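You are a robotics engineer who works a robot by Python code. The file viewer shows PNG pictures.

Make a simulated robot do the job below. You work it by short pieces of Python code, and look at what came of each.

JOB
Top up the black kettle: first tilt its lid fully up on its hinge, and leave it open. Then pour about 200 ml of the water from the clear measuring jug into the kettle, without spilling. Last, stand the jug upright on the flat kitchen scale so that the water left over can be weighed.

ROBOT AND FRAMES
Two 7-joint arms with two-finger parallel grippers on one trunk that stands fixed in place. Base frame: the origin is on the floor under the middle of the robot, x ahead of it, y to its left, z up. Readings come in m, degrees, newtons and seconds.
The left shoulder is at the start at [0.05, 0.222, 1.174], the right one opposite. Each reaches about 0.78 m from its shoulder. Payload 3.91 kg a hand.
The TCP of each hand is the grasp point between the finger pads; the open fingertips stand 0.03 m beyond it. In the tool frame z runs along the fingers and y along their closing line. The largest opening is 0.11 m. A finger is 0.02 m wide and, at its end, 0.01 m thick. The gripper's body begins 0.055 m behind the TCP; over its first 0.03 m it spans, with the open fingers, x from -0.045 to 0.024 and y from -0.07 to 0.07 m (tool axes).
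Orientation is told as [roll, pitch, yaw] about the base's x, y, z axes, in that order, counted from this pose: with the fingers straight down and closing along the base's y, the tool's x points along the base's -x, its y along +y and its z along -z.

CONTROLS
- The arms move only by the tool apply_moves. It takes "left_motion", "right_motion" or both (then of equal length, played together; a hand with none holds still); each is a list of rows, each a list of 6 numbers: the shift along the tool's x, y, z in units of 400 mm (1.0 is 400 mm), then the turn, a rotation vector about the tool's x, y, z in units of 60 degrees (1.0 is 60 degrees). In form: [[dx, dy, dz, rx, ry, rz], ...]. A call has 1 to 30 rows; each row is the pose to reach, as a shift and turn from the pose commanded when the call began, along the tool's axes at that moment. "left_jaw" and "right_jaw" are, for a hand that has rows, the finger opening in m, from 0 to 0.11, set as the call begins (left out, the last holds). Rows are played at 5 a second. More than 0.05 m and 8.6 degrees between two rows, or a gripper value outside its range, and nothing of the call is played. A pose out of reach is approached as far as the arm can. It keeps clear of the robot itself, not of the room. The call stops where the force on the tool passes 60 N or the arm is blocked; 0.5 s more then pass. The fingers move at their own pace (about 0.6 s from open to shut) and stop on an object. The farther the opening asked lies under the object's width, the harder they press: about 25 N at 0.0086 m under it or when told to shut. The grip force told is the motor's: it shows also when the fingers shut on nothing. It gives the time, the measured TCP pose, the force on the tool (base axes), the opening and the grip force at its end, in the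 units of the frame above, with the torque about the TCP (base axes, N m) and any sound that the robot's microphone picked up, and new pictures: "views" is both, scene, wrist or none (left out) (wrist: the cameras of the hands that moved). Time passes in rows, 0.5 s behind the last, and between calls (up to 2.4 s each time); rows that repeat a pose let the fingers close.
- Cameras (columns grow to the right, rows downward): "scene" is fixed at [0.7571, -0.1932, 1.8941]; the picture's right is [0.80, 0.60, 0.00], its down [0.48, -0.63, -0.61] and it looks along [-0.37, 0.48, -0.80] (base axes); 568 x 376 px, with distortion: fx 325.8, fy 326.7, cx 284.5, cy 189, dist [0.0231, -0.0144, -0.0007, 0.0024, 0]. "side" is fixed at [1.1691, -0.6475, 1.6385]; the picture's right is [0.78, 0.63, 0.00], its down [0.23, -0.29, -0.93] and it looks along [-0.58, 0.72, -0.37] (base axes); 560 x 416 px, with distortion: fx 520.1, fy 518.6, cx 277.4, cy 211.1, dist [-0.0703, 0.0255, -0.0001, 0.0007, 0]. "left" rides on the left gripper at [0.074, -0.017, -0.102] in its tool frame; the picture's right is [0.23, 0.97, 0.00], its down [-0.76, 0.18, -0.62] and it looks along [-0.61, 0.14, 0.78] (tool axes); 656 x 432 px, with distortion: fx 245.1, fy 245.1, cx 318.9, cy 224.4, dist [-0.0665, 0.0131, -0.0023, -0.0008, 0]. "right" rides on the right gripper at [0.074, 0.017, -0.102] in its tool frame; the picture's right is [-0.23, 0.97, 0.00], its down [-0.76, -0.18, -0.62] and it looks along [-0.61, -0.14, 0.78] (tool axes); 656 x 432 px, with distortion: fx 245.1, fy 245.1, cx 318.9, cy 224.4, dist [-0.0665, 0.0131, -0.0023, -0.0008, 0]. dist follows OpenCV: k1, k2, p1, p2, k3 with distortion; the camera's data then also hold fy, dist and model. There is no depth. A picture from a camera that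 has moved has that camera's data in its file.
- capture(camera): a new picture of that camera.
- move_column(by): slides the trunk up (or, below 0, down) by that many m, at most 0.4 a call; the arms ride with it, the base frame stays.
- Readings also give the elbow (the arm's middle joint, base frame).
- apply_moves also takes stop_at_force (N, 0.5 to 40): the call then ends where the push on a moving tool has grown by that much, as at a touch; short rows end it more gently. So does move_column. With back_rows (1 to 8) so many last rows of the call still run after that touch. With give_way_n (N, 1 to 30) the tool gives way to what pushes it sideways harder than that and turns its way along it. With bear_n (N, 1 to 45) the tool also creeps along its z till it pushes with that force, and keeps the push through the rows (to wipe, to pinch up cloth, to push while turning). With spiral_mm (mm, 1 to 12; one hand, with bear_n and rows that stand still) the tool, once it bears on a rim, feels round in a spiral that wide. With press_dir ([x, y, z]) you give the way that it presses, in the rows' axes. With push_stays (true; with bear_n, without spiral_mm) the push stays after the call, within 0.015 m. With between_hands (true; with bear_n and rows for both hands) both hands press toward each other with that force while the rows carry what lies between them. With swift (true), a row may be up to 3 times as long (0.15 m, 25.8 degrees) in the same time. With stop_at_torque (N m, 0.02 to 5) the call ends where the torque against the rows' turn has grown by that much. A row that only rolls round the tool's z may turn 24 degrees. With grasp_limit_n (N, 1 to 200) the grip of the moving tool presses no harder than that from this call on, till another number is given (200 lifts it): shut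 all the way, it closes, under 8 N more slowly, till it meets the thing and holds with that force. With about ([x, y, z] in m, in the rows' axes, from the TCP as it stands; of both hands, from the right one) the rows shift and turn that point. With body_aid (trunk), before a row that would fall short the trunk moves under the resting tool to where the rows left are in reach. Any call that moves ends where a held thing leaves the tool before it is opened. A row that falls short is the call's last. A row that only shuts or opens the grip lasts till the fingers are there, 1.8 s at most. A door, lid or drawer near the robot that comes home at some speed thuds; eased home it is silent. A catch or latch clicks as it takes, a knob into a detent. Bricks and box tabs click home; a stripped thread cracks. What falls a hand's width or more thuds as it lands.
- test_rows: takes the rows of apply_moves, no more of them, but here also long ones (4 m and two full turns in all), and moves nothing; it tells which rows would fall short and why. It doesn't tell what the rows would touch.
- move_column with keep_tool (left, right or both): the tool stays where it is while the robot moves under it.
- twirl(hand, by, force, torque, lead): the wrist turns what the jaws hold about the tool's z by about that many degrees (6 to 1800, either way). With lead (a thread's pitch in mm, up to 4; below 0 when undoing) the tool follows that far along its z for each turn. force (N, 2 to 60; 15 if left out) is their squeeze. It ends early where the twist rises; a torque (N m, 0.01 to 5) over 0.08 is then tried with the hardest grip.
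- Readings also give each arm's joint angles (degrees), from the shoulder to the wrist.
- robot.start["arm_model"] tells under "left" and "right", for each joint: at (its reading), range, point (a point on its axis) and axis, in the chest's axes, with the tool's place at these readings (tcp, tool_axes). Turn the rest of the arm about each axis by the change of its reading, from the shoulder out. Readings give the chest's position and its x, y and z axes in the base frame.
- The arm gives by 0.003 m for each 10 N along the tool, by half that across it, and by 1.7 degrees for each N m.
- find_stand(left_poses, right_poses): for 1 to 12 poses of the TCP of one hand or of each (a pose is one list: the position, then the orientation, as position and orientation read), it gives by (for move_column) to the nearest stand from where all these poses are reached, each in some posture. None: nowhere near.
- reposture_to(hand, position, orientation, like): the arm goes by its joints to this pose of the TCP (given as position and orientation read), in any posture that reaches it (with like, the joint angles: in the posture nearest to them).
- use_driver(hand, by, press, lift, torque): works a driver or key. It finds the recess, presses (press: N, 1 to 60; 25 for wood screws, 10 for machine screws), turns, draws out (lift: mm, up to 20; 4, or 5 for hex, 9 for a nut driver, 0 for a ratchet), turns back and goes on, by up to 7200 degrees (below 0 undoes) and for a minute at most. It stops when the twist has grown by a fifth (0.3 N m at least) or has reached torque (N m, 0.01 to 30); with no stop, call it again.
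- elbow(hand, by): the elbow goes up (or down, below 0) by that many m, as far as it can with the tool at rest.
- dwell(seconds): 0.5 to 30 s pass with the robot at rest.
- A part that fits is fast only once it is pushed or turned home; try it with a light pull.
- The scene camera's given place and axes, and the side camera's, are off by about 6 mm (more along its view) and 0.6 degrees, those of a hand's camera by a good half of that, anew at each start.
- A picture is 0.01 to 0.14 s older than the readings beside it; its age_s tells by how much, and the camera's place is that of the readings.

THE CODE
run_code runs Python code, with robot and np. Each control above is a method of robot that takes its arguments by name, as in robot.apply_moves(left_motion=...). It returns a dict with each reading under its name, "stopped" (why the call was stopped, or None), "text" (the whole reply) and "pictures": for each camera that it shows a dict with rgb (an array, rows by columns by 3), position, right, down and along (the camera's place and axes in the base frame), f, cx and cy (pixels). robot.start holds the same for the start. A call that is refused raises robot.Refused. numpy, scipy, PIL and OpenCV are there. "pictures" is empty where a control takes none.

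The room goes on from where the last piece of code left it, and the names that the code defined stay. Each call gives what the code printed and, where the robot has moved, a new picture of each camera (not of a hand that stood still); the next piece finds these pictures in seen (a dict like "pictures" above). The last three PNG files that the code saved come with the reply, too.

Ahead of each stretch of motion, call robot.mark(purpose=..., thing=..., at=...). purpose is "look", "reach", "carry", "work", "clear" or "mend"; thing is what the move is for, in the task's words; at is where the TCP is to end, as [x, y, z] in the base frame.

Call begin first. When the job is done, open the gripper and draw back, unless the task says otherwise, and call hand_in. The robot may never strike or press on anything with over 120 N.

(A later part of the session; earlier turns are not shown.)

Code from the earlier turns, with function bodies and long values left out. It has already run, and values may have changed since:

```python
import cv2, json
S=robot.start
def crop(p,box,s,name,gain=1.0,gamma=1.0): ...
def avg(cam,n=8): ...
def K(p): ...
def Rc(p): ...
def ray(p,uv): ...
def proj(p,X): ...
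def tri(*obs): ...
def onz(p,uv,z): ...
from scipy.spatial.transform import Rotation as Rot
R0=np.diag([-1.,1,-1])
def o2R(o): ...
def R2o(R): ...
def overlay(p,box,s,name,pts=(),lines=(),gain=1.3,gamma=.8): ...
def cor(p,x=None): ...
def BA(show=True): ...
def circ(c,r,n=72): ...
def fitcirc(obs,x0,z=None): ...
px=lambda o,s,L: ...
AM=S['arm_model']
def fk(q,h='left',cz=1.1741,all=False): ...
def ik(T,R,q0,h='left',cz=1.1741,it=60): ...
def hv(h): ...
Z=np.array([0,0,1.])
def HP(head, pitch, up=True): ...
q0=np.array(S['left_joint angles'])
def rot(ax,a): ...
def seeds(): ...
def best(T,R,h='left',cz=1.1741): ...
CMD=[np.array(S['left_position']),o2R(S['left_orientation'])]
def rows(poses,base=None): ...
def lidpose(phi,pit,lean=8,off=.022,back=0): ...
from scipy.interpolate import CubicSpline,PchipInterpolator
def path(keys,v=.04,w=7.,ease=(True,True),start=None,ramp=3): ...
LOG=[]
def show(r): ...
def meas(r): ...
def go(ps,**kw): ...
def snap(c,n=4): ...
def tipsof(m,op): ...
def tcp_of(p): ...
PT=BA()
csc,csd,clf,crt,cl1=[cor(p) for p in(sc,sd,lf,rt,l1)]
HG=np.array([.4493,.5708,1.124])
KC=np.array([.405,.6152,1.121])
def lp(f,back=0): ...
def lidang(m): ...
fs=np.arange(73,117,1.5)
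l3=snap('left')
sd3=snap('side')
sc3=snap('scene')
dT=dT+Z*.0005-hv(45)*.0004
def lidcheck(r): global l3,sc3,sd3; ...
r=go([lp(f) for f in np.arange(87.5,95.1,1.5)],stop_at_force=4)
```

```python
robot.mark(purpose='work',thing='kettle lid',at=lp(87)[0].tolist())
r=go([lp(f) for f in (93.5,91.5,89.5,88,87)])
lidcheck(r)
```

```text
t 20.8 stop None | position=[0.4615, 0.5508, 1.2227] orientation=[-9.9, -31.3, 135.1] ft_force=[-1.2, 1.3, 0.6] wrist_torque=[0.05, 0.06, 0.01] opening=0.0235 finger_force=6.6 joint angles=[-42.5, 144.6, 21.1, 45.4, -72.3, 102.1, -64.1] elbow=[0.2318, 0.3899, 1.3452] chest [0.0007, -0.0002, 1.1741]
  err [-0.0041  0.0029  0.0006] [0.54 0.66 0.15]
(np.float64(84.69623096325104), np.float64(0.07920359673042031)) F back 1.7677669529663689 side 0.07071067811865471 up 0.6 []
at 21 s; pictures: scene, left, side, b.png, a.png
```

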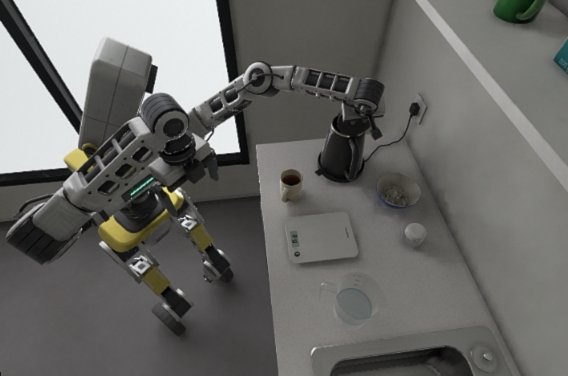

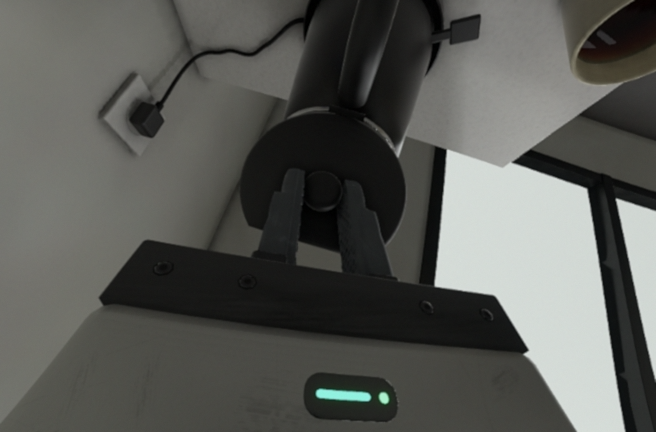

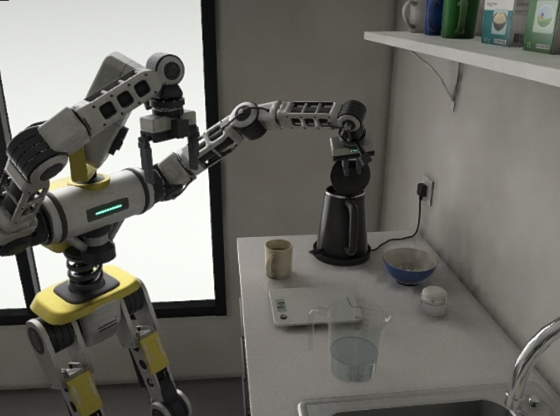

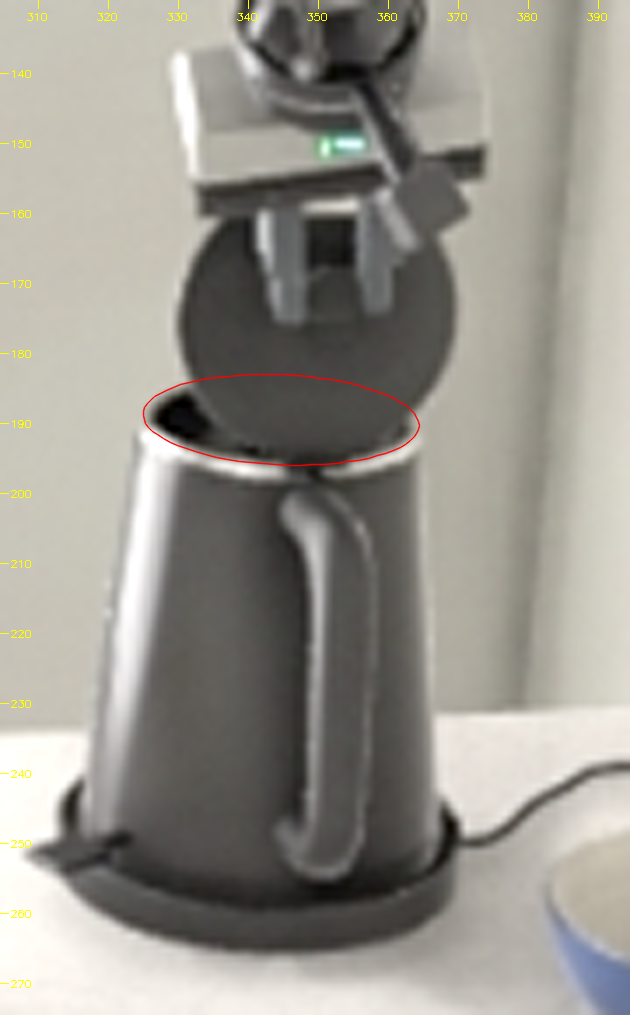

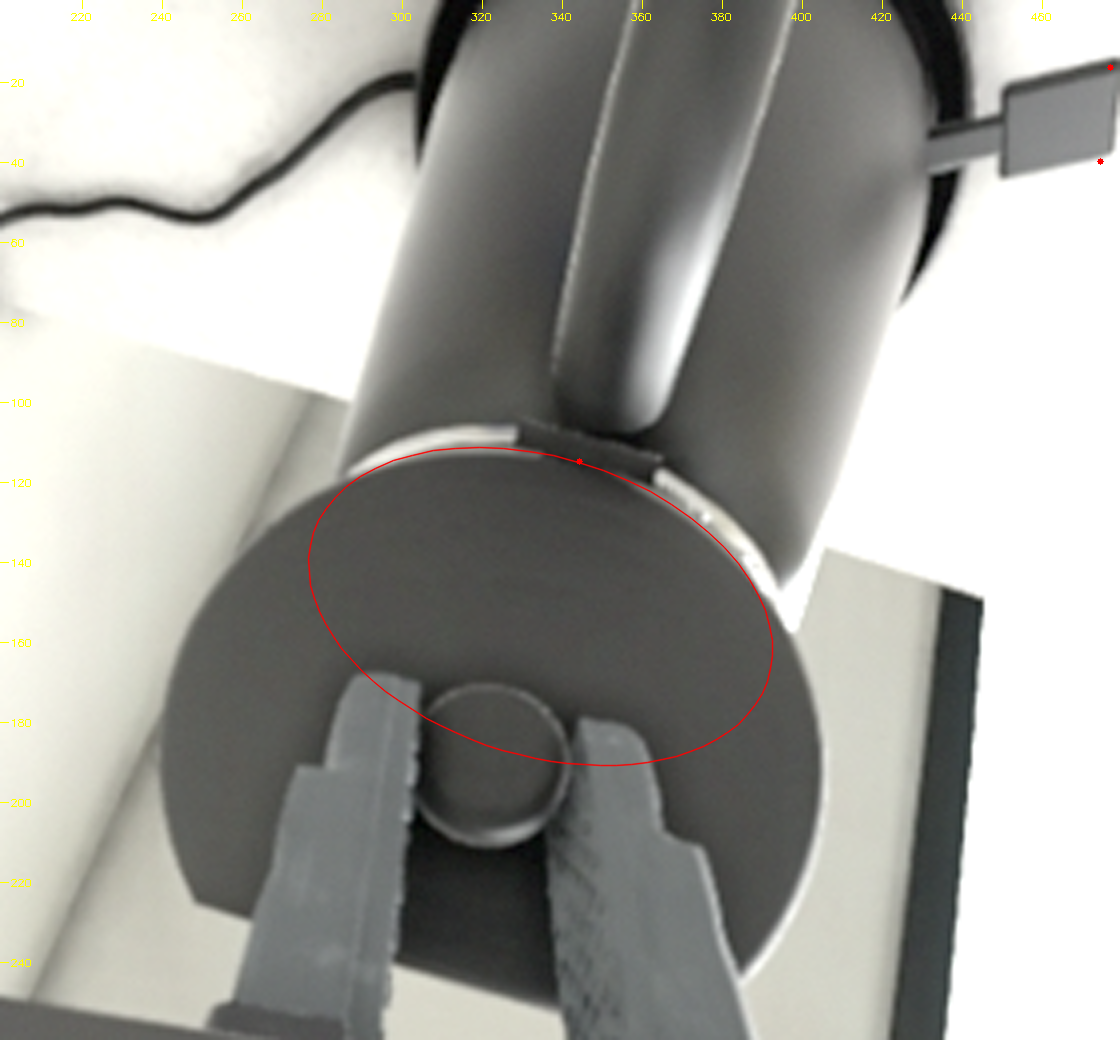

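```python
CMD[:]=[meas(r)[0]+[.002,-.001,0],meas(r)[1]]
sdOpen,scOpen=sd3,sc3
WO=[(csc,px((305,255),10,[(313,425),(370,355),(460,328),(570,365),(645,450),(668,550),(645,630),(520,707),(400,665),(325,570)])),(csd,px((285,280),8,[(362,550),(410,480),(530,450),(660,480),(745,580),(690,660),(570,686),(440,655)])),(crt,px((350,180),10,[(322,560),(400,460),(560,403),(680,440),(712,520),(640,640),(480,697),(360,650)]))]
print(fitcirc(WO,[.72,.15,.95,.05])[0])
print('spout',tri((csc,(386,303)),(csd,(390.5,317))))
print('handle bottom',tri((csc,(319,299)),(csd,(310,349)),(crt,(385,206))))
JC=np.array([.727,.1523,.908]);JH=20
def onplane(p,uv,P0,n):
    o,d=ray(p,uv);return o+d*((P0-o)@n)/(d@n)
for uv in px((285,280),8,[(345,250),(280,235),(235,245),(208,290),(205,400),(205,560),(850,290)]):
    X=onplane(csd,uv,JC,hv(JH+90));print(round((X-JC)@hv(JH),4),X[2].round(4))
for p0 in (8,20,30):
    R=HP(JH,p0);T=JC-hv(JH)*.09+Z*.127
    lip=R.T@(JC+hv(JH)*.069+Z*.15-T)
    ks=[(CMD[0]+[.015,-.055,.01],CMD[1]),(np.array([.53,.33,1.19]),HP(-15,75)),(T-R[:,2]*.08,R),(T,R),(T+Z*.08,R),(np.array([.36,.34,1.2]),HP(30,p0+15))]
    for th in (45,60,75):
        R2=HP(5,p0+th);L=KC-hv(5)*(.02+(75-th)*.0008)+Z*(.03+(75-th)*.0008);ks.append((L-R2@lip,R2))
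    ks+=[ks[-3],(np.array([.36,.34,1.2]),HP(30,p0+15)),(np.array([.53,.305,1.06])-hv(35)*.09,HP(35,p0))]
    print(p0,robot.test_rows(left_motion=rows(ks))['text'])
```

```text
[0.7269 0.1523 0.9595 0.0505]
spout (array([0.792 , 0.1728, 1.0572]), [array([ 0.3, -0. ]), array([-0.3,  0.1])])
handle bottom (array([0.6391, 0.1179, 0.9398]), [array([ 0. , -0.8]), array([0.2, 0.4]), array([-0.7,  0.2])])
-0.0602 1.0442
-0.0777 1.0453
-0.0896 1.0398
-0.0966 1.0244
-0.0965 0.9897
-0.0952 0.9378
0.0686 1.0586
8 left hand would fall short: row 3, 4, 5, 6, 7, 11, 12 (row 3: joint 1, 2 at its end (1 is at the shoulder); short by 0.076 m and 21.0 degrees; another posture of the arm reaches the last pose; with body_aid the robot looks for a place from which the rows are in reach)
20 left hand would fall short: row 3, 4, 5, 6, 7, 8, 9, 10, 11, 12 (row 3: joint 1, 2 at its end (1 is at the shoulder); short by 0.067 m and 16.0 degrees; another posture of the arm reaches the last pose; with body_aid the robot looks for a place from which the rows are in reach)
30 left hand would fall short: row 3, 4, 5, 6, 7, 8, 9, 10, 11 (row 3: joint 1, 2 at its end (1 is at the shoulder); short by 0.064 m and 13.0 degrees; another posture of the arm reaches the last pose; with body_aid the robot looks for a place from which the rows are in reach)
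at 21 s; pictures: scene, side
```

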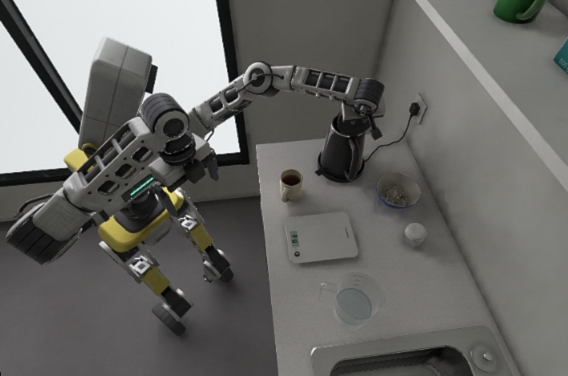

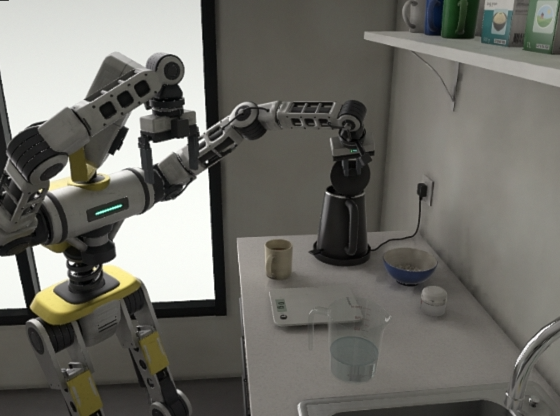

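```python
T_,R_,pts_,axs_=fk(np.zeros(7),cz=0,all=True);print(T_.round(4),R_.round(3),pts_.round(4),axs_.round(3),sep='\n')
print(fk(r['left_joint angles'])[0],r['left_position'])
```

```text
[ 0.05    0.2223 -0.7756]
[[-1. -0.  0.]
 [-0.  1.  0.]
 [-0.  0. -1.]]
[[ 0.05    0.1578  0.    ]
 [ 0.05    0.2222  0.    ]
 [ 0.05    0.2222 -0.0893]
 [ 0.0701  0.2222 -0.2976]
 [ 0.05    0.2222 -0.3898]
 [ 0.0501  0.2222 -0.5856]
 [ 0.0501  0.2222 -0.6406]]
[[ 0. -1.  0.]
 [ 1.  0.  0.]
 [-0. -0.  1.]
 [ 0. -1. -0.]
 [-0. -0.  1.]
 [ 0. -1. -0.]
 [-0. -0.  1.]]
[0.46218292 0.54976186 1.22250718] [0.4615, 0.5508, 1.2227]
at 21 s; pictures: none, as the robot has not moved
```

```python
LO,HI=np.array(AM['left']['range']).T
Rx=lambda a:cv2.Rodrigues(np.array([a,0,0.]))[0];Ry=lambda a:cv2.Rodrigues(np.array([0,a,0.]))[0];Rz=lambda a:cv2.Rodrigues(np.array([0,0.,a]))[0]
U_=np.array([.02,0,-.2976]);F_=np.array([-.02,0,-.288])
Q4=np.radians(np.linspace(7.9,150,600));D4=np.array([np.linalg.norm(U_+Ry(-a)@F_) for a in Q4])
wr=lambda a:(a+180)%360-180
def frame(a,b):
    a=a/np.linalg.norm(a);b=b-a*(a@b);b/=np.linalg.norm(b);return np.c_[a,b,np.cross(a,b)]
def aik(T,R,psis,cz=1.174):
    Sh=np.array([.05,.2222,cz]);W=T-R[:,2]*.19;d=W-Sh;D=np.linalg.norm(d)
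    if D>D4[0]: return []
    q4=np.interp(-D,-D4,Q4);F0=frame(U_+Ry(-q4)@F_,U_);F1=frame(d,-Z);out=[]
    for psi in psis:
        Rs=F1@Rx(np.radians(psi))@F0.T
        a,b,c=Rot.from_matrix(Rs).as_euler('YXZ',degrees=True)
        e,f,g=Rot.from_matrix((Rs@Ry(-q4)).T@R@R0.T).as_euler('ZYZ',degrees=True)
        for si,s in enumerate([(-a,b,c),(wr(180-a),180-b,wr(c+180))]):
            for wi,w in enumerate([(wr(e+180),f,wr(g+180)),(e,-f,g)]):
                q=np.r_[s,np.degrees(q4),w];out.append((psi,si,wi,q,np.minimum(q-LO,HI-q).min(),Sh+Rs@U_))
    return out
def rng_(L):
    if not L: return '-'
    o=[[L[0],L[0]]]
    for a in L[1:]:
        if a-o[-1][1]<=5:o[-1][1]=a
        else:o.append([a,a])
    return o
def feas(T,R,cz=1.174):
    o=aik(T,R,range(-30,181,5),cz);return {f'{"NF"[s]}{"+-"[w]}':rng_([a[0] for a in o if a[1]==s and a[2]==w and a[4]>3]) for s in(0,1) for w in(0,1)}
print([ (a[0],a[3].round(),a[5].round(3)) for a in aik(*meas(r),range(100,181,10)) if a[4]>0])
for cz in(1.174,1.235):
  for p0 in (8,25):
    R=HP(JH,p0);T=JC-hv(JH)*.09+Z*.127
    lip=R.T@(JC+hv(JH)*.069+Z*.15-T)
    print(cz,p0,'pre',feas(T-R[:,2]*.08,R,cz),'\n grasp',feas(T,R,cz))
    for hd in(-20,5,30):
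      for th in (35,60,75):
        R2=HP(hd,p0+th);L=KC-hv(hd)*(.02+(75-th)*.0008)+Z*(.03+(75-th)*.0008);print('   ',hd,th,feas(L-R2@lip,R2,cz))
    print(' place',feas(np.array([.53,.305,1.06])-hv(35)*.09,HP(35,p0),cz))
```

```text
[(110, array([ 130.,   44., -130.,   45.,  -96.,  112.,  -63.]), array([0.231, 0.416, 1.31 ])), (110, array([ 130.,   44., -130.,   45.,   84., -112.,  117.]), array([0.231, 0.416, 1.31 ])), (110, array([-50., 136.,  50.,  45., -96., 112., -63.]), array([0.231, 0.416, 1.31 ])), (110, array([ -50.,  136.,   50.,   45.,   84., -112.,  117.]), array([0.231, 0.416, 1.31 ])), (120, array([ 134.,   41., -142.,   45.,  -87.,  108.,  -63.]), array([0.229, 0.407, 1.324])), (120, array([ 134.,   41., -142.,   45.,   93., -108.,  117.]), array([0.229, 0.407, 1.324])), (120, array([-46., 139.,  38.,  45., -87., 108., -63.]), array([0.229, 0.407, 1.324])), (120, array([ -46.,  139.,   38.,   45.,   93., -108.,  117.]), array([0.229, 0.407, 1.324])), (130, array([-44., 142.,  27.,  45., -78., 104., -63.]), array([0.229, 0.397, 1.337])), (130, array([ -44.,  142.,   27.,   45.,  102., -104.,  117.]), array([0.229, 0.397, 1.337])), (140, array([-42., 146.,  17.,  45., -69., 101., -65.]), array([0.231, 0.384, 1.347])), (140, array([ -42.,  146.,   17.,   45.,  111., -101.,  115.]), array([0.231, 0.384, 1.347]))]
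1.174 8 pre {'N+': [[-10, 65], [120, 145]], 'N-': [[-10, 145]], 'F+': '-', 'F-': '-'} 
 grasp {'N+': [[-10, 60], [125, 140]], 'N-': [[-10, 140]], 'F+': '-', 'F-': '-'}
    -20 35 {'N+': '-', 'N-': '-', 'F+': [[45, 180]], 'F-': [[45, 105], [150, 180]]}
    -20 60 {'N+': [[170, 180]], 'N-': [[180, 180]], 'F+': [[85, 180]], 'F-': [[85, 130], [180, 180]]}
    -20 75 {'N+': '-', 'N-': '-', 'F+': '-', 'F-': '-'}
    5 35 {'N+': [[25, 30]], 'N-': [[30, 30]], 'F+': [[25, 95]], 'F-': [[30, 95]]}
    5 60 {'N+': '-', 'N-': '-', 'F+': [[65, 125]], 'F-': [[65, 125]]}
    5 75 {'N+': [[160, 180]], 'N-': '-', 'F+': [[100, 145]], 'F-': [[100, 145]]}
    30 35 {'N+': [[40, 40]], 'N-': [[40, 40]], 'F+': [[40, 90]], 'F-': [[40, 90]]}
    30 60 {'N+': '-', 'N-': '-', 'F+': [[70, 120]], 'F-': [[70, 115]]}
    30 75 {'N+': [[175, 180]], 'N-': '-', 'F+': [[95, 135]], 'F-': [[95, 95]]}
 place {'N+': [[-20, 60], [130, 130]], 'N-': [[-20, 60], [130, 130]], 'F+': '-', 'F-': '-'}
1.174 25 pre {'N+': [[-5, 30], [85, 150]], 'N-': [[-5, 150]], 'F+': '-', 'F-': '-'} 
 grasp {'N+': [[-10, 30], [90, 145]], 'N-': [[-10, 145]], 'F+': '-', 'F-': '-'}
    -20 35 {'N+': '-', 'N-': '-', 'F+': [[70, 180]], 'F-': [[70, 120], [170, 180]]}
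    -20 60 {'N+': [[160, 180]], 'N-': '-', 'F+': [[130, 180]], 'F-': [[130, 150]]}
    -20 75 {'N+': '-', 'N-': '-', 'F+': '-', 'F-': '-'}
    5 35 {'N+': '-', 'N-': '-', 'F+': [[50, 105]], 'F-': [[50, 105]]}
    5 60 {'N+': [[180, 180]], 'N-': '-', 'F+': [[100, 140]], 'F-': [[100, 140]]}
    5 75 {'N+': '-', 'N-': '-', 'F+': '-', 'F-': '-'}
    30 35 {'N+': '-', 'N-': '-', 'F+': [[60, 100]], 'F-': [[60, 100]]}
    30 60 {'N+': '-', 'N-': '-', 'F+': [[95, 130]], 'F-': [[95, 110]]}
    30 75 {'N+': '-', 'N-': '-', 'F+': '-', 'F-': '-'}
 place {'N+': [[-15, 30], [95, 130]], 'N-': [[-15, 30], [95, 130]], 'F+': [[120, 125]], 'F-': [[120, 125]]}
1.235 8 pre {'N+': [[-10, 70], [125, 140]], 'N-': [[-10, 140]], 'F+': '-', 'F-': '-'} 
 grasp {'N+': [[-15, 70], [135, 140]], 'N-': [[-15, 140]], 'F+': '-', 'F-': '-'}
    -20 35 {'N+': [[35, 35]], 'N-': [[35, 35]], 'F+': [[35, 180]], 'F-': [[35, 105], [155, 180]]}
    -20 60 {'N+': [[180, 180]], 'N-': [[180, 180]], 'F+': [[65, 180]], 'F-': [[65, 135], [180, 180]]}
    -20 75 {'N+': [[160, 180]], 'N-': '-', 'F+': [[90, 175]], 'F-': [[90, 150]]}
    5 35 {'N+': [[25, 45]], 'N-': [[25, 45]], 'F+': [[25, 95]], 'F-': [[25, 95]]}
    5 60 {'N+': '-', 'N-': '-', 'F+': [[60, 130]], 'F-': [[75, 130]]}
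    5 75 {'N+': [[170, 180]], 'N-': '-', 'F+': [[85, 150]], 'F-': [[85, 150]]}
    30 35 {'N+': [[35, 50]], 'N-': [[35, 50]], 'F+': [[35, 90]], 'F-': [[35, 90]]}
    30 60 {'N+': '-', 'N-': '-', 'F+': [[65, 120]], 'F-': [[65, 120]]}
    30 75 {'N+': [[175, 180]], 'N-': '-', 'F+': [[85, 140]], 'F-': [[85, 110]]}
 place {'N+': [[-20, 70]], 'N-': [[-20, 70]], 'F+': '-', 'F-': '-'}
1.235 25 pre {'N+': [[-5, 35], [95, 145]], 'N-': [[-5, 145]], 'F+': '-', 'F-': '-'} 
 grasp {'N+': [[-10, 35], [100, 140]], 'N-': [[-10, 140]], 'F+': '-', 'F-': '-'}
    -20 35 {'N+': '-', 'N-': '-', 'F+': [[55, 180]], 'F-': [[55, 125], [170, 180]]}
    -20 60 {'N+': [[165, 180]], 'N-': '-', 'F+': [[90, 175]], 'F-': [[90, 150]]}
    -20 75 {'N+': [[175, 180]], 'N-': '-', 'F+': [[120, 175]], 'F-': [[120, 165]]}
    5 35 {'N+': '-', 'N-': '-', 'F+': [[45, 110]], 'F-': [[45, 110]]}
    5 60 {'N+': '-', 'N-': '-', 'F+': [[85, 140]], 'F-': [[85, 140]]}
    5 75 {'N+': [[170, 180]], 'N-': '-', 'F+': [[125, 160]], 'F-': [[125, 160]]}
    30 35 {'N+': '-', 'N-': '-', 'F+': [[55, 105]], 'F-': [[55, 105]]}
    30 60 {'N+': '-', 'N-': '-', 'F+': [[85, 135]], 'F-': [[85, 120]]}
    30 75 {'N+': [[175, 180]], 'N-': '-', 'F+': [[125, 155]], 'F-': '-'}
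 place {'N+': [[-20, 45], [100, 130]], 'N-': [[-20, 130]], 'F+': '-', 'F-': '-'}
at 21 s; pictures: none, as the robot has not moved
```

```python
def track(q,ps,cz=1.174,sub=3):
    q=np.array(q,float);out=[]
    for T,R in ps:
        for k in range(sub+3):
            t,rr,pts,axs=fk(q,'left',cz,True)
            e=np.r_[T-t,.3*Rot.from_matrix(R@rr.T).as_rotvec()]/max(1,sub-k)
            J=np.r_[np.cross(axs,t-pts).T,.3*axs.T];free=np.ones(7)
            for _ in range(3):
                Jf=J*free;dq=np.degrees(Jf.T@np.linalg.solve(Jf@Jf.T+1e-4*np.eye(6),e))
                bad=((q+dq<LO)|(q+dq>HI))&(free>0)
                if not bad.any():break
                free[bad]=0
            q=np.clip(q+dq,LO,HI)
        out.append((q.copy(),np.linalg.norm(e),pts[3],pts[5]))
    return out
st=[np.array(S['left_position']),o2R(S['left_orientation'])]
o=track(np.clip(q0,LO+.1,HI-.1),path([lidpose(0,90,10,back=.06)],start=st));print(o[-1][0].round(1),LOG[0]['left_joint angles'])
o=track(LOG[2]['left_joint angles'],[lp(f) for f in range(3,61,3)]);print(o[-1][0].round(1),LOG[3]['left_joint angles'])
def seq(p0,up,hd=0):
    R=HP(JH,p0,up);T=JC-hv(JH)*.09+Z*.127
    lip=R.T@(JC+hv(JH)*.069+Z*.15-T)
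    ks=[(T-R[:,2]*.08,R),(T,R),(T+Z*.08,R),(np.array([.42,.35,1.2]),HP(20,p0+5,up)),]
    for th in (35,60,75):
        R2=HP(hd,p0+th,up);L=KC-hv(hd)*(.02+(75-th)*.001)+Z*(.03+(75-th)*.0008);ks.append((L-R2@lip,R2))
    ks+=[ks[-3],ks[3],(np.array([.53,.305,1.06])-hv(35)*.09,HP(35,p0,up))]
    return ks
for up in(True,False):
  for psi,w in((50,1),(75,1),(100,1),(50,0)):
    ks=seq(10,up)
    q=[a for a in aik(*ks[0],[psi]) if a[1]==0 and a[2]==w][0][3];print('up',up,psi,w,q.round())
    for a,b in zip(ks,ks[1:]):
        o=track(q,path([b],start=a,ease=(0,0)));q=o[-1][0];print('    ',q.round(),round(max(x[1] for x in o),3),o[-1][2].round(2))
```

```text
[-14.6 127.2   5.   54.6 -56.9  91.5 -70.6] [-13.7, 130.1, -2.2, 54.5, -50.9, 89.0, -73.1]
[-32.2 144.7   1.1  50.5 -53.1  91.1 -68.4] [-32.6, 139.9, 11.4, 50.8, -63.2, 95.2, -65.5]
up True 50 1 [  50.   15.  -61.  101.  -28.  -93. -110.]
     [  54.   14.  -58.   85.  -24.  -78. -107.] 0.0 [0.29 0.28 1.01]
     [  61.   14.  -54.   88.  -18.  -84. -115.] 0.0 [0.31 0.28 1.04]
     [  33.   68.   -5.  144.   29.  -94. -123.] 0.0 [0.13 0.5  1.09]
     [ -63.   68.  127.  106.   98. -107. -171.] 0.098 [-0.04  0.5   1.14]
     [ -66.   83.  121.   96.   91. -113. -171.] 0.115 [0.03 0.52 1.17]
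     [ 106.   90.  -64.   89.   87. -113. -171.] 0.151 [0.07 0.52 1.19]
     [ 111.  108.  -47.  102.   98. -113. -171.] 0.102 [-0.03  0.51  1.16]
     [ 120.   87. -100.  144.   35.  -82. -103.] 0.072 [0.08 0.52 1.19]
     [ 109.   38. -130.  132.   22. -114.  -50.] 0.006 [0.29 0.39 1.24]
up True 75 1 [ 69.  21. -83. 101. -10. -99. -92.]
     [ 70.  20. -82.  85.  -9. -83. -90.] 0.0 [0.32 0.31 1.08]
     [ 77.  21. -77.  88.  -2. -87. -98.] 0.0 [0.33 0.31 1.11]
     [  78.   86.  -57.  144.   34.  -84. -106.] 0.0 [0.09 0.52 1.18]
     [ 117.  117.  -59.  110.   97.  -97. -171.] 0.106 [-0.06  0.5   1.13]
     [  46.  116.  -14.   93.  108.  -97. -171.] 0.112 [-0.03  0.49  1.28]
     [  17.  121.    1.   85.  113.  -97. -171.] 0.129 [0.02 0.48 1.33]
     [  95.  117.  -42.  105.  103.  -97. -171.] 0.117 [-0.07  0.49  1.18]
     [ 120.   87. -100.  144.   35.  -82. -103.] 0.073 [0.08 0.52 1.19]
     [ 109.   38. -130.  132.   22. -114.  -50.] 0.006 [0.29 0.39 1.24]
up True 100 1 [  89.   19. -106.  101.    9.  -99.  -72.]
     [  88.   19. -107.   85.    8.  -83.  -73.] 0.0 [0.34 0.3  1.16]
     [  95.   21. -102.   88.   15.  -85.  -81.] 0.0 [0.33 0.31 1.2 ]
     [ 116.   87.  -95.  144.   35.  -82. -104.] 0.0 [0.08 0.52 1.19]
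     [ 118.  117.  -59.  112.   96.  -97. -169.] 0.115 [-0.06  0.5   1.13]
     [  46.  116.  -14.   95.  108.  -97. -169.] 0.12 [-0.03  0.49  1.28]
     [  18.  121.    1.   86.  113.  -97. -169.] 0.136 [0.02 0.48 1.33]
     [  95.  117.  -42.  107.  102.  -97. -169.] 0.124 [-0.07  0.49  1.18]
     [ 120.   87.  -99.  144.   35.  -82. -103.] 0.08 [0.08 0.52 1.19]
     [ 109.   38. -130.  132.   22. -114.  -50.] 0.006 [0.29 0.39 1.24]
up True 50 0 [ 50.  15. -61. 101. 152.  93.  70.]
     [ 54.  14. -58.  85. 156.  78.  73.] 0.0 [0.29 0.28 1.01]
     [ 61.  14. -54.  88. 162.  84.  64.] 0.0 [0.31 0.28 1.04]
     [ 46. -10.  23. 144. 164. 105. -25.] 0.0 [0.28 0.18 0.98]
     [ 137.   26.   64.   88.   88.  115. -115.] 0.018 [0.22 0.37 1.37]
     [130.  23.  62.  65.  80. 115. -95.] 0.0 [0.25 0.35 1.35]
     [132.  26.  71.  40.  68. 115. -76.] 0.0 [0.24 0.37 1.35]
     [ 148.   22.   71.   88.   78.  104. -114.] 0.0 [0.19 0.35 1.4 ]
     [ 53. -22.  30. 144. 157. 101. -38.] 0.06 [0.3  0.12 1.06]
     [  4. -23.  -7. 132. 123.  58.  18.] 0.004 [0.09 0.11 0.9 ]
up False 50 1 [ 50.  15. -61. 101. -28. -93.  70.]
     [ 54.  14. -58.  85. -24. -78.  73.] 0.0 [0.29 0.28 1.01]
     [ 61.  14. -54.  88. -18. -84.  65.] 0.0 [0.31 0.28 1.04]
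     [ 34.  68.  -5. 144.  29. -94.  57.] 0.0 [0.13 0.5  1.09]
     [ -52.   72.  121.   88.   92. -115.  -19.] 0.0 [-0.02  0.51  1.13]
     [ -63.   88.  123.   77.   80. -115.  -19.] 0.082 [0.05 0.52 1.19]
     [ -13.  125.   22.   40.  113. -115.  -32.] 0.002 [0.11 0.46 1.34]
     [ 95. 119. -46.  88. 108. -98. -22.] 0.0 [-0.08  0.49  1.18]
     [ 88.  86. -67. 144.  34. -83.  75.] 0.0 [0.09 0.52 1.18]
     [  52.   45.  -68.  132.  -19. -115.   81.] 0.006 [0.23 0.42 1.04]
up False 75 1 [ 69.  21. -83. 101. -10. -99.  88.]
     [ 70.  20. -82.  85.  -9. -83.  90.] 0.0 [0.32 0.31 1.08]
     [ 77.  21. -77.  88.  -2. -87.  82.] 0.0 [0.33 0.31 1.11]
     [ 78.  86. -57. 144.  34. -84.  74.] 0.0 [0.09 0.52 1.18]
     [ 85. 124. -45.  88. 115. -91. -25.] 0.0 [-0.1   0.48  1.2 ]
     [  27.  116.    0.   65.  111. -107.  -23.] 0.0 [0.01 0.49 1.3 ]
     [ -12.  128.   12.   40.  121. -112.  -34.] 0.0 [0.11 0.45 1.35]
     [ 89. 122. -45.  88. 113. -93. -24.] 0.0 [-0.1   0.48  1.19]
     [ 79.  86. -58. 144.  34. -84.  74.] 0.0 [0.09 0.52 1.18]
     [  50.   45.  -66.  132.  -20. -115.   80.] 0.006 [0.23 0.42 1.04]
up False 100 1 [  89.   19. -106.  101.    9.  -99.  108.]
     [  88.   19. -107.   85.    8.  -83.  107.] 0.0 [0.34 0.3  1.16]
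     [  95.   21. -102.   88.   15.  -85.   99.] 0.0 [0.33 0.31 1.2 ]
     [116.  87. -95. 144.  35. -82.  76.] 0.0 [0.09 0.52 1.19]
     [ 124.  109.  -57.   88.   93. -113.  -19.] 0.0 [-0.02  0.51  1.14]
     [  26.  111.    9.   65.  103. -112.  -22.] 0.0 [0.02 0.5  1.28]
     [ -13.  126.   18.   40.  116. -114.  -33.] 0.0 [0.11 0.46 1.35]
     [ 95. 119. -46.  88. 108. -98. -22.] 0.0 [-0.08  0.49  1.18]
     [ 88.  86. -67. 144.  34. -83.  75.] 0.0 [0.09 0.52 1.18]
     [  52.   45.  -68.  132.  -19. -115.   81.] 0.006 [0.23 0.42 1.04]
up False 50 0 [  50.   15.  -61.  101.  152.   93. -110.]
     [  54.   14.  -58.   85.  156.   78. -107.] 0.0 [0.29 0.28 1.01]
     [  61.   14.  -54.   88.  162.   84. -116.] 0.0 [0.31 0.28 1.04]
     [  38.   11.    2.  143.  164.  108. -172.] 0.043 [0.24 0.28 0.96]
     [  22.   29.   21.  143.  164.  112. -172.] 0.369 [0.16 0.37 0.94]
     [  78.   35.    7.   70.  164.  112. -172.] 0.385 [0.28 0.39 1.1 ]
     [ 118.   34.    3.   17.  164.  112. -172.] 0.351 [0.26 0.39 1.31]
     [ 143.   42.    0.    2.  164.  112. -172.] 0.365 [0.17 0.42 1.36]
     [ 121.   11.   -1.    2.  164.   86. -172.] 0.943 [0.29 0.28 1.34]
     [ 121.    2.  -11.    2.  164.   88. -151.] 0.4 [0.3  0.23 1.34]
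at 21 s; pictures: none, as the robot has not moved
```

```python
P0=10;RG=HP(JH,P0,False);TG=JC-hv(JH)*.091+Z*.129
PRE=(TG-RG[:,2]*.075+Z*.02,RG)
qn=np.array(r['left_joint angles'])
CLR=(CMD[0]+[.0,-.09,.03],rot(hv(45),-14)@CMD[1])
qa=track(qn,path([CLR]))[-1][0];print(qa.round())
for psi in (85,):
    qb=[a for a in aik(*PRE,[psi]) if a[1]==0 and a[2]==1][0][3]
    for s in np.linspace(0,1,16):
        q=qa+(qb-qa)*s;T,R,pts,_=fk(q,all=True)
        d=PRE[0]-CLR[0];u=np.clip((T-CLR[0])@d/(d@d),0,1)
        print(round(s,2),q.round(),'T',T.round(2),'z',R[:,2].round(2),'x',R[:,0].round(2),'el',pts[3].round(2),'w',pts[5].round(2),np.linalg.norm(T-CLR[0]-u*d).round(2))
```

```text
[-32. 144.  28.  58. -63. 103. -49.]
0.0 [-32. 144.  28.  58. -63. 103. -49.] T [0.46 0.46 1.25] z [-0.09  0.33 -0.94] x [ 0.68 -0.67 -0.3 ] el [0.2  0.39 1.37] w [0.48 0.4  1.43] 0.0
0.07 [-25. 136.  20.  61. -59.  90. -40.] T [0.46 0.51 1.24] z [ 0.13  0.21 -0.97] x [ 0.85 -0.53 -0.01] el [0.16 0.42 1.37] w [0.44 0.47 1.42] 0.05
0.13 [-17. 128.  12.  64. -55.  76. -30.] T [0.46 0.56 1.22] z [ 0.35  0.11 -0.93] x [ 0.9  -0.31  0.3 ] el [0.12 0.45 1.35] w [0.4  0.54 1.4 ] 0.1
0.2 [-10. 120.   4.  67. -51.  63. -21.] T [0.47 0.59 1.19] z [ 0.55  0.03 -0.84] x [ 0.84 -0.02  0.55] el [0.1  0.48 1.32] w [0.36 0.58 1.35] 0.14
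0.27 [ -3. 112.  -4.  70. -47.  49. -11.] T [0.48 0.61 1.16] z [ 0.72 -0.02 -0.69] x [0.67 0.3  0.68] el [0.08 0.5  1.28] w [0.34 0.62 1.3 ] 0.18
0.33 [  5. 103. -12.  73. -42.  36.  -2.] T [0.49 0.62 1.13] z [ 0.85 -0.03 -0.53] x [0.44 0.6  0.67] el [0.06 0.51 1.24] w [0.33 0.63 1.23] 0.2
0.4 [ 12.  95. -20.  76. -38.  22.   8.] T [0.51 0.62 1.1 ] z [ 0.93 -0.01 -0.36] x [0.2  0.84 0.51] el [0.06 0.52 1.2 ] w [0.33 0.62 1.17] 0.22
0.47 [ 20.  87. -28.  78. -34.   9.  18.] T [0.54 0.6  1.07] z [ 0.97  0.05 -0.22] x [0.01 0.97 0.23] el [0.08 0.52 1.16] w [0.35 0.59 1.11] 0.24
0.53 [ 27.  79. -35.  81. -30.  -5.  27.] T [0.57 0.56 1.05] z [ 0.98  0.12 -0.13] x [-0.13  0.99 -0.09] el [0.1  0.51 1.12] w [0.38 0.54 1.07] 0.25
0.6 [ 34.  71. -43.  84. -26. -19.  37.] T [0.6  0.51 1.03] z [ 0.98  0.18 -0.08] x [-0.2   0.89 -0.41] el [0.13 0.5  1.09] w [0.41 0.48 1.04] 0.25
0.67 [ 42.  62. -51.  87. -21. -32.  46.] T [0.62 0.45 1.01] z [ 0.97  0.23 -0.08] x [-0.23  0.71 -0.66] el [0.16 0.48 1.07] w [0.44 0.41 1.03] 0.24
0.73 [ 49.  54. -59.  90. -17. -46.  56.] T [0.64 0.38 1.01] z [ 0.96  0.27 -0.11] x [-0.23  0.5  -0.83] el [0.2  0.45 1.06] w [0.46 0.33 1.03] 0.22
0.8 [ 57.  46. -67.  93. -13. -59.  66.] T [0.64 0.3  1.02] z [ 0.95  0.28 -0.15] x [-0.23  0.29 -0.93] el [0.24 0.42 1.06] w [0.46 0.24 1.05] 0.17
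0.87 [ 64.  38. -75.  96.  -9. -73.  75.] T [0.63 0.22 1.03] z [ 0.94  0.29 -0.18] x [-0.23  0.13 -0.97] el [0.27 0.39 1.07] w [0.45 0.16 1.07] 0.12
0.93 [ 71.  30. -83.  99.  -5. -86.  85.] T [0.61 0.15 1.05] z [ 0.93  0.31 -0.2 ] x [-0.21  0.01 -0.98] el [0.31 0.35 1.09] w [0.43 0.09 1.09] 0.06
1.0 [  79.   21.  -91.  102.   -1. -100.   94.] T [0.57 0.1  1.07] z [ 0.93  0.34 -0.17] x [-0.16 -0.06 -0.98] el [0.33 0.31 1.12] w [0.4  0.03 1.1 ] 0.0
at 21 s; pictures: none, as the robot has not moved
```

```python
def qpath(Q,n):
    f=CubicSpline(np.linspace(0,1,len(Q)),np.array(Q,float),bc_type='natural');return [f(s) for s in np.linspace(0,1,n)]
qv=np.array([28,88,-32,116,-35,3,20.])
QP=qpath([qa,qv,qb],13);KP=[fk(q) for q in QP]
orth=lambda R:Rot.from_matrix(R).as_matrix()
KP=[(T,orth(R)) for T,R in KP];KP[0]=CLR;KP[-1]=PRE
q=qa
for i in range(1,len(KP)):
    o=track(q,path([KP[i]],start=KP[i-1],ease=(0,0)));q=o[-1][0]
    print(QP[i].round(),q.round(),round(o[-1][1],3),'T',KP[i][0].round(2),'z',KP[i][1][:,2].round(2),'x',KP[i][1][:,0].round(2),'el',o[-1][2].round(2),'w',o[-1][3].round(2))
print(robot.test_rows(left_motion=rows(KP+[(TG,RG)]))['text'])
```

```text
[-22. 135.  18.  71. -59.  87. -38.] [-24. 131.  26.  71. -65.  91. -36.] 0.0 T [0.46 0.49 1.22] z [ 0.12  0.2  -0.97] x [ 0.81 -0.59 -0.03] el [0.15 0.44 1.35] w [0.43 0.45 1.4 ]
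[-12. 126.   8.  83. -54.  70. -27.] [-16. 117.  23.  83. -67.  79. -21.] 0.0 T [0.45 0.49 1.17] z [ 0.32  0.01 -0.95] x [ 0.86 -0.43  0.28] el [0.11 0.48 1.3 ] w [0.39 0.48 1.35]
[ -1. 117.  -2.  94. -50.  53. -15.] [ -9. 101.  21.  94. -70.  68.  -6.] 0.0 T [0.46 0.45 1.13] z [ 0.52 -0.21 -0.83] x [ 0.82 -0.16  0.55] el [0.08 0.51 1.24] w [0.36 0.49 1.29]
[  9. 108. -12. 103. -45.  37.  -4.] [ -7.  86.  22. 103. -74.  56.  12.] 0.0 T [0.47 0.4  1.12] z [ 0.68 -0.4  -0.62] x [0.72 0.21 0.66] el [0.07 0.52 1.16] w [0.34 0.48 1.23]
[ 19.  98. -22. 111. -40.  20.   8.] [ -7.  79.  18. 111. -73.  37.  31.] 0.0 T [0.49 0.35 1.12] z [ 0.79 -0.5  -0.34] x [0.6  0.59 0.53] el [0.06 0.52 1.12] w [0.34 0.45 1.18]
[ 28.  88. -32. 116. -35.   3.  20.] [  5.  82.  -5. 116. -75.   8.  57.] 0.0 T [0.5  0.31 1.13] z [ 0.87 -0.49 -0.08] x [0.5  0.84 0.2 ] el [0.07 0.52 1.13] w [0.34 0.41 1.15]
[ 37.  78. -42. 118. -30. -14.  32.] [ 50.  80. -57. 118. -38. -16.  43.] 0.0 T [0.53 0.28 1.14] z [ 0.92 -0.38  0.1 ] x [ 0.4   0.89 -0.24] el [0.11 0.51 1.14] w [0.35 0.36 1.12]
[ 46.  67. -52. 118. -24. -31.  44.] [ 51.  68. -58. 118. -26. -32.  48.] 0.0 T [0.55 0.26 1.14] z [ 0.96 -0.24  0.14] x [ 0.27  0.73 -0.63] el [0.16 0.49 1.1 ] w [0.37 0.3  1.11]
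[ 54.  56. -61. 116. -18. -48.  57.] [ 51.  54. -57. 116. -18. -47.  54.] 0.0 T [0.58 0.22 1.12] z [ 0.99 -0.1   0.08] x [ 0.11  0.47 -0.88] el [0.2  0.45 1.06] w [0.39 0.24 1.1 ]
[ 63.  44. -71. 112. -12. -65.  69.] [ 51.  40. -56. 112. -14. -63.  58.] 0.0 T [0.59 0.18 1.09] z [ 1.    0.03 -0.05] x [-0.05  0.22 -0.97] el [0.24 0.4  1.03] w [0.4  0.17 1.1 ]
[ 71.  33. -81. 107.  -6. -83.  82.] [ 51.  26. -56. 107. -17. -79.  62.] 0.0 T [0.59 0.13 1.07] z [ 0.97  0.17 -0.15] x [-0.16  0.04 -0.99] el [0.27 0.34 1.01] w [0.4 0.1 1.1]
[  79.   21.  -91.  102.   -1. -100.   94.] [ 51.  14. -58. 102. -26. -93.  67.] 0.0 T [0.57 0.1  1.07] z [ 0.93  0.34 -0.17] x [-0.16 -0.06 -0.98] el [0.29 0.28 1.  ] w [0.4  0.03 1.1 ]
left hand would fall short: row 9, 10, 11, 12 (row 9: joint 3, 5 at its end (1 is at the shoulder); short by 0.005 m and 52.0 degrees; another posture of the arm reaches the last pose; with body_aid the robot looks for a place from which the rows are in reach)
at 21 s; pictures: scene, side
```

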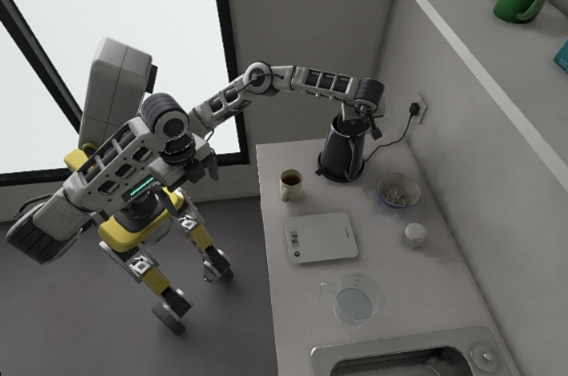

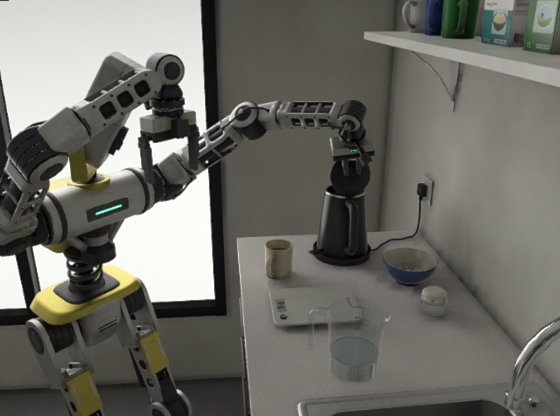

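```python
CZ=1.234
OBST={'kettle':([.405,.615],.085,.9,1.125),'lid':([.445,.575],.06,1.1,1.235),'khandle':([.48,.54],.03,.95,1.115),'mug':([.336,.385],.042,.9,1.006),'mugh':([.375,.345],.02,.9,.995),'bowl':([.646,.587],.076,.9,.977),'jug':([.727,.152],.06,.9,1.06),'jugh':([.65,.124],.02,.93,1.05),'scale':([.525,.296],.13,.9,.93),'jar':([.763,.482],.035,.9,.965)}
def clear(q,cz,skip=(),extra=()):
    T,R,pts,_=fk(q,'left',cz,True)
    sp=[(pts[3],.07)]+[(pts[3]+(pts[5]-pts[3])*s,.05) for s in(.25,.5,.75,1)]+[(T+R@v,a) for v,a in[([0,0,-.12],.05),([0,.05,-.08],.04),([0,-.05,-.08],.04),([.074,-.017,-.102],.028),([0,.03,.02],.015),([0,-.03,.02],.015)]+list(extra)]
    O=dict(OBST);O['rhand']=([.34,.02],.09,1.30+cz-1.174,1.6+cz-1.174);best=(9,'')
    for n,(c,rad,z0,z1) in O.items():
        if n in skip: continue
        for X,a in sp:
            d=np.hypot(max(0,np.linalg.norm(X[:2]-c)-rad),max(0,z0-X[2],X[2]-z1))-a
            best=min(best,(round(float(d),3),n))
    return best
qb=[a for a in aik(*PRE,[92],CZ) if a[1]==0 and a[2]==1][0][3]
def lin(qa,qb,cz,n=11):
    Ta=fk(qa,'left',cz)[0];Tb=fk(qb,'left',cz)[0]
    for s in np.linspace(0,1,n):
        q=qa+(qb-qa)*s;T,R,pts,_=fk(q,'left',cz,True);d=Tb-Ta;u=np.clip((T-Ta)@d/(d@d),0,1)
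        print(round(s,2),q.round(),'T',T.round(2),'el',pts[3].round(2),np.linalg.norm(T-Ta-u*d).round(2),clear(q,cz))
K1=(CMD[0]+[.008,-.04,.008],rot(hv(45),-5)@CMD[1])
for VIA in [(np.array([.47,.32,1.17]),HP(-40,50)),(np.array([.46,.30,1.16]),HP(-40,40)@Rz(np.radians(-25)))]:
    o=track(qn,path([K1,VIA]));print(min(clear(a[0],1.174) for a in o[5:]),robot.test_rows(left_motion=rows(path([K1,VIA])))['text'])
    lin(o[-1][0],qb,CZ)
```

```text
(0.066, 'lid') every row is in reach
0.0 [-22. 111.  35. 103. -56.  58. -19.] T [0.47 0.32 1.23] el [0.11 0.5  1.34] 0.0 (0.097, 'lid')
0.1 [-12. 102.  21. 102. -51.  43.  -7.] T [0.49 0.35 1.23] el [0.08 0.51 1.3 ] 0.04 (0.04, 'lid')
0.2 [ -2.  92.   7. 102. -45.  27.   6.] T [0.51 0.39 1.23] el [0.07 0.52 1.25] 0.08 (0.016, 'lid')
0.3 [  8.  83.  -6. 101. -40.  11.  18.] T [0.54 0.41 1.21] el [0.08 0.52 1.2 ] 0.11 (-0.025, 'lid')
0.4 [ 18.  74. -20. 101. -34.  -4.  31.] T [0.56 0.41 1.17] el [0.1  0.51 1.16] 0.14 (-0.004, 'lid')
0.5 [ 28.  65. -33. 100. -29. -20.  43.] T [0.59 0.38 1.14] el [0.13 0.49 1.12] 0.16 (0.046, 'khandle')
0.6 [ 38.  56. -47. 100. -23. -35.  55.] T [0.61 0.33 1.1 ] el [0.17 0.46 1.1 ] 0.16 (0.046, 'mug')
0.7 [ 49.  47. -60.  99. -17. -51.  68.] T [0.62 0.26 1.07] el [0.22 0.43 1.1 ] 0.13 (0.039, 'jug')
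0.8 [ 59.  38. -74.  99. -12. -66.  80.] T [0.62 0.19 1.06] el [0.26 0.39 1.11] 0.09 (0.001, 'jugh')
0.9 [ 69.  29. -88.  98.  -6. -82.  93.] T [0.6  0.13 1.06] el [0.3  0.35 1.14] 0.04 (-0.002, 'jugh')
1.0 [  79.   20. -101.   98.   -1.  -98.  105.] T [0.57 0.1  1.07] el [0.33 0.3  1.17] 0.0 (0.037, 'jugh')
(0.054, 'lid') every row is in reach
0.0 [-15. 103.  28. 112. -61.  48.   9.] T [0.46 0.3  1.22] el [0.09 0.51 1.3 ] 0.0 (0.094, 'lid')
0.1 [ -6.  95.  15. 111. -55.  33.  18.] T [0.48 0.32 1.23] el [0.07 0.52 1.26] 0.03 (0.072, 'lid')
0.2 [  4.  86.   2. 109. -49.  19.  28.] T [0.51 0.35 1.23] el [0.07 0.52 1.22] 0.07 (0.028, 'lid')
0.3 [ 13.  78. -11. 108. -43.   4.  37.] T [0.54 0.36 1.21] el [0.08 0.51 1.18] 0.1 (0.024, 'lid')
0.4 [ 22.  70. -24. 106. -37. -10.  47.] T [0.56 0.36 1.19] el [0.11 0.5  1.14] 0.12 (0.048, 'khandle')
0.5 [ 32.  61. -37. 105. -31. -25.  57.] T [0.59 0.33 1.15] el [0.14 0.48 1.11] 0.14 (0.067, 'mug')
0.6 [ 41.  53. -50. 103. -25. -39.  66.] T [0.61 0.28 1.12] el [0.19 0.45 1.1 ] 0.13 (0.049, 'mug')
0.7 [ 50.  45. -62. 102. -19. -54.  76.] T [0.62 0.22 1.09] el [0.23 0.42 1.1 ] 0.11 (0.03, 'jug')
0.8 [ 60.  36. -75. 100. -13. -69.  86.] T [0.61 0.16 1.07] el [0.27 0.38 1.11] 0.07 (0.002, 'jugh')
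0.9 [ 69.  28. -88.  99.  -7. -83.  95.] T [0.59 0.12 1.06] el [0.3  0.34 1.14] 0.03 (0.009, 'jugh')
1.0 [  79.   20. -101.   98.   -1.  -98.  105.] T [0.57 0.1  1.07] el [0.33 0.3  1.17] 0.0 (0.037, 'jugh')
at 21 s; pictures: scene, side
```

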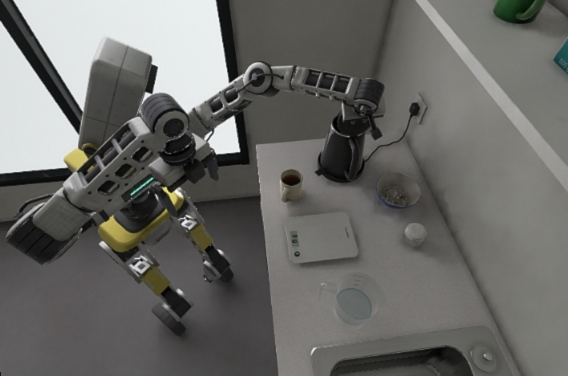

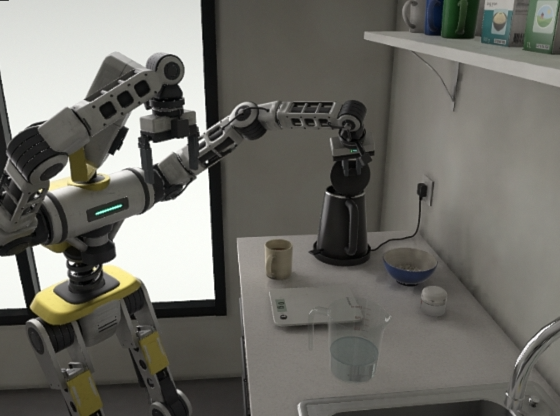

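```python
PRE0=(TG-hv(JH)*.11+Z*.10,HP(JH,18,False))
qb=[a for a in aik(*PRE0,[92],CZ) if a[1]==0 and a[2]==1][0][3]
for VIA in [(np.array([.43,.28,1.16]),HP(-42,40)@Rz(np.radians(-25))),(np.array([.42,.26,1.16]),HP(-42,30)@Rz(np.radians(-35)))]:
    o=track(qn,path([K1,VIA]));print(min(clear(a[0],1.174) for a in o[5:]),robot.test_rows(left_motion=rows(path([K1,VIA])))['text'])
    lin(o[-1][0],qb,CZ)
```

```text
(0.066, 'lid') every row is in reach
0.0 [ -9.  98.  26. 119. -66.  52.  14.] T [0.43 0.28 1.22] el [0.08 0.52 1.28] 0.0 (0.116, 'lid')
0.1 [  1.  90.  14. 118. -57.  36.  23.] T [0.45 0.28 1.25] el [0.07 0.52 1.24] 0.03 (0.116, 'lid')
0.2 [ 11.  83.   2. 117. -49.  20.  31.] T [0.48 0.28 1.27] el [0.08 0.52 1.2 ] 0.07 (0.089, 'lid')
0.3 [ 20.  75. -10. 116. -41.   5.  40.] T [0.51 0.29 1.28] el [0.1  0.51 1.16] 0.1 (0.084, 'lid')
0.4 [ 30.  67. -22. 115. -33. -11.  49.] T [0.54 0.29 1.28] el [0.13 0.49 1.14] 0.12 (0.116, 'lid')
0.5 [ 40.  59. -34. 113. -25. -27.  57.] T [0.57 0.28 1.26] el [0.17 0.47 1.12] 0.13 (0.104, 'mug')
0.6 [ 49.  52. -47. 112. -16. -42.  66.] T [0.59 0.23 1.23] el [0.21 0.45 1.12] 0.13 (0.079, 'mug')
0.7 [ 59.  44. -59. 111.  -8. -58.  74.] T [0.6  0.18 1.2 ] el [0.25 0.42 1.13] 0.11 (0.06, 'mug')
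0.8 [ 69.  36. -71. 110.   0. -74.  83.] T [0.59 0.13 1.17] el [0.29 0.38 1.15] 0.07 (0.072, 'mug')
0.9 [ 78.  28. -83. 109.   8. -89.  92.] T [0.57 0.09 1.14] el [0.32 0.35 1.18] 0.03 (0.083, 'jugh')
1.0 [  88.   20.  -95.  108.   17. -105.  100.] T [0.54 0.08 1.14] el [0.34 0.31 1.22] 0.0 (0.102, 'jugh')
(0.063, 'lid') every row is in reach
0.0 [ -5.  87.  24. 126. -75.  48.  29.] T [0.42 0.26 1.22] el [0.07 0.52 1.23] 0.0 (0.134, 'rhand')
0.1 [  5.  80.  12. 125. -66.  32.  36.] T [0.44 0.25 1.25] el [0.07 0.52 1.19] 0.04 (0.135, 'lid')
0.2 [ 14.  74.   0. 123. -57.  17.  43.] T [0.46 0.24 1.28] el [0.09 0.51 1.16] 0.07 (0.122, 'lid')
0.3 [ 23.  67. -12. 121. -47.   2.  50.] T [0.49 0.25 1.3 ] el [0.11 0.49 1.13] 0.1 (0.132, 'lid')
0.4 [ 32.  60. -23. 119. -38. -13.  57.] T [0.52 0.25 1.3 ] el [0.15 0.48 1.11] 0.13 (0.114, 'mug')
0.5 [ 42.  54. -35. 117. -29. -29.  65.] T [0.55 0.23 1.28] el [0.19 0.46 1.11] 0.13 (0.09, 'mug')
0.6 [ 51.  47. -47. 115. -20. -44.  72.] T [0.58 0.19 1.25] el [0.22 0.43 1.11] 0.13 (0.06, 'mug')
0.7 [ 60.  40. -59. 113. -11. -59.  79.] T [0.59 0.14 1.22] el [0.26 0.4  1.12] 0.1 (0.053, 'mug')
0.8 [ 69.  34. -71. 111.  -2. -74.  86.] T [0.58 0.1  1.18] el [0.29 0.37 1.15] 0.06 (0.073, 'mug')
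0.9 [ 79.  27. -83. 110.   7. -90.  93.] T [0.56 0.08 1.15] el [0.32 0.34 1.18] 0.03 (0.091, 'jugh')
1.0 [  88.   20.  -95.  108.   17. -105.  100.] T [0.54 0.08 1.14] el [0.34 0.31 1.22] 0.0 (0.102, 'jugh')
at 21 s; pictures: scene, side
```

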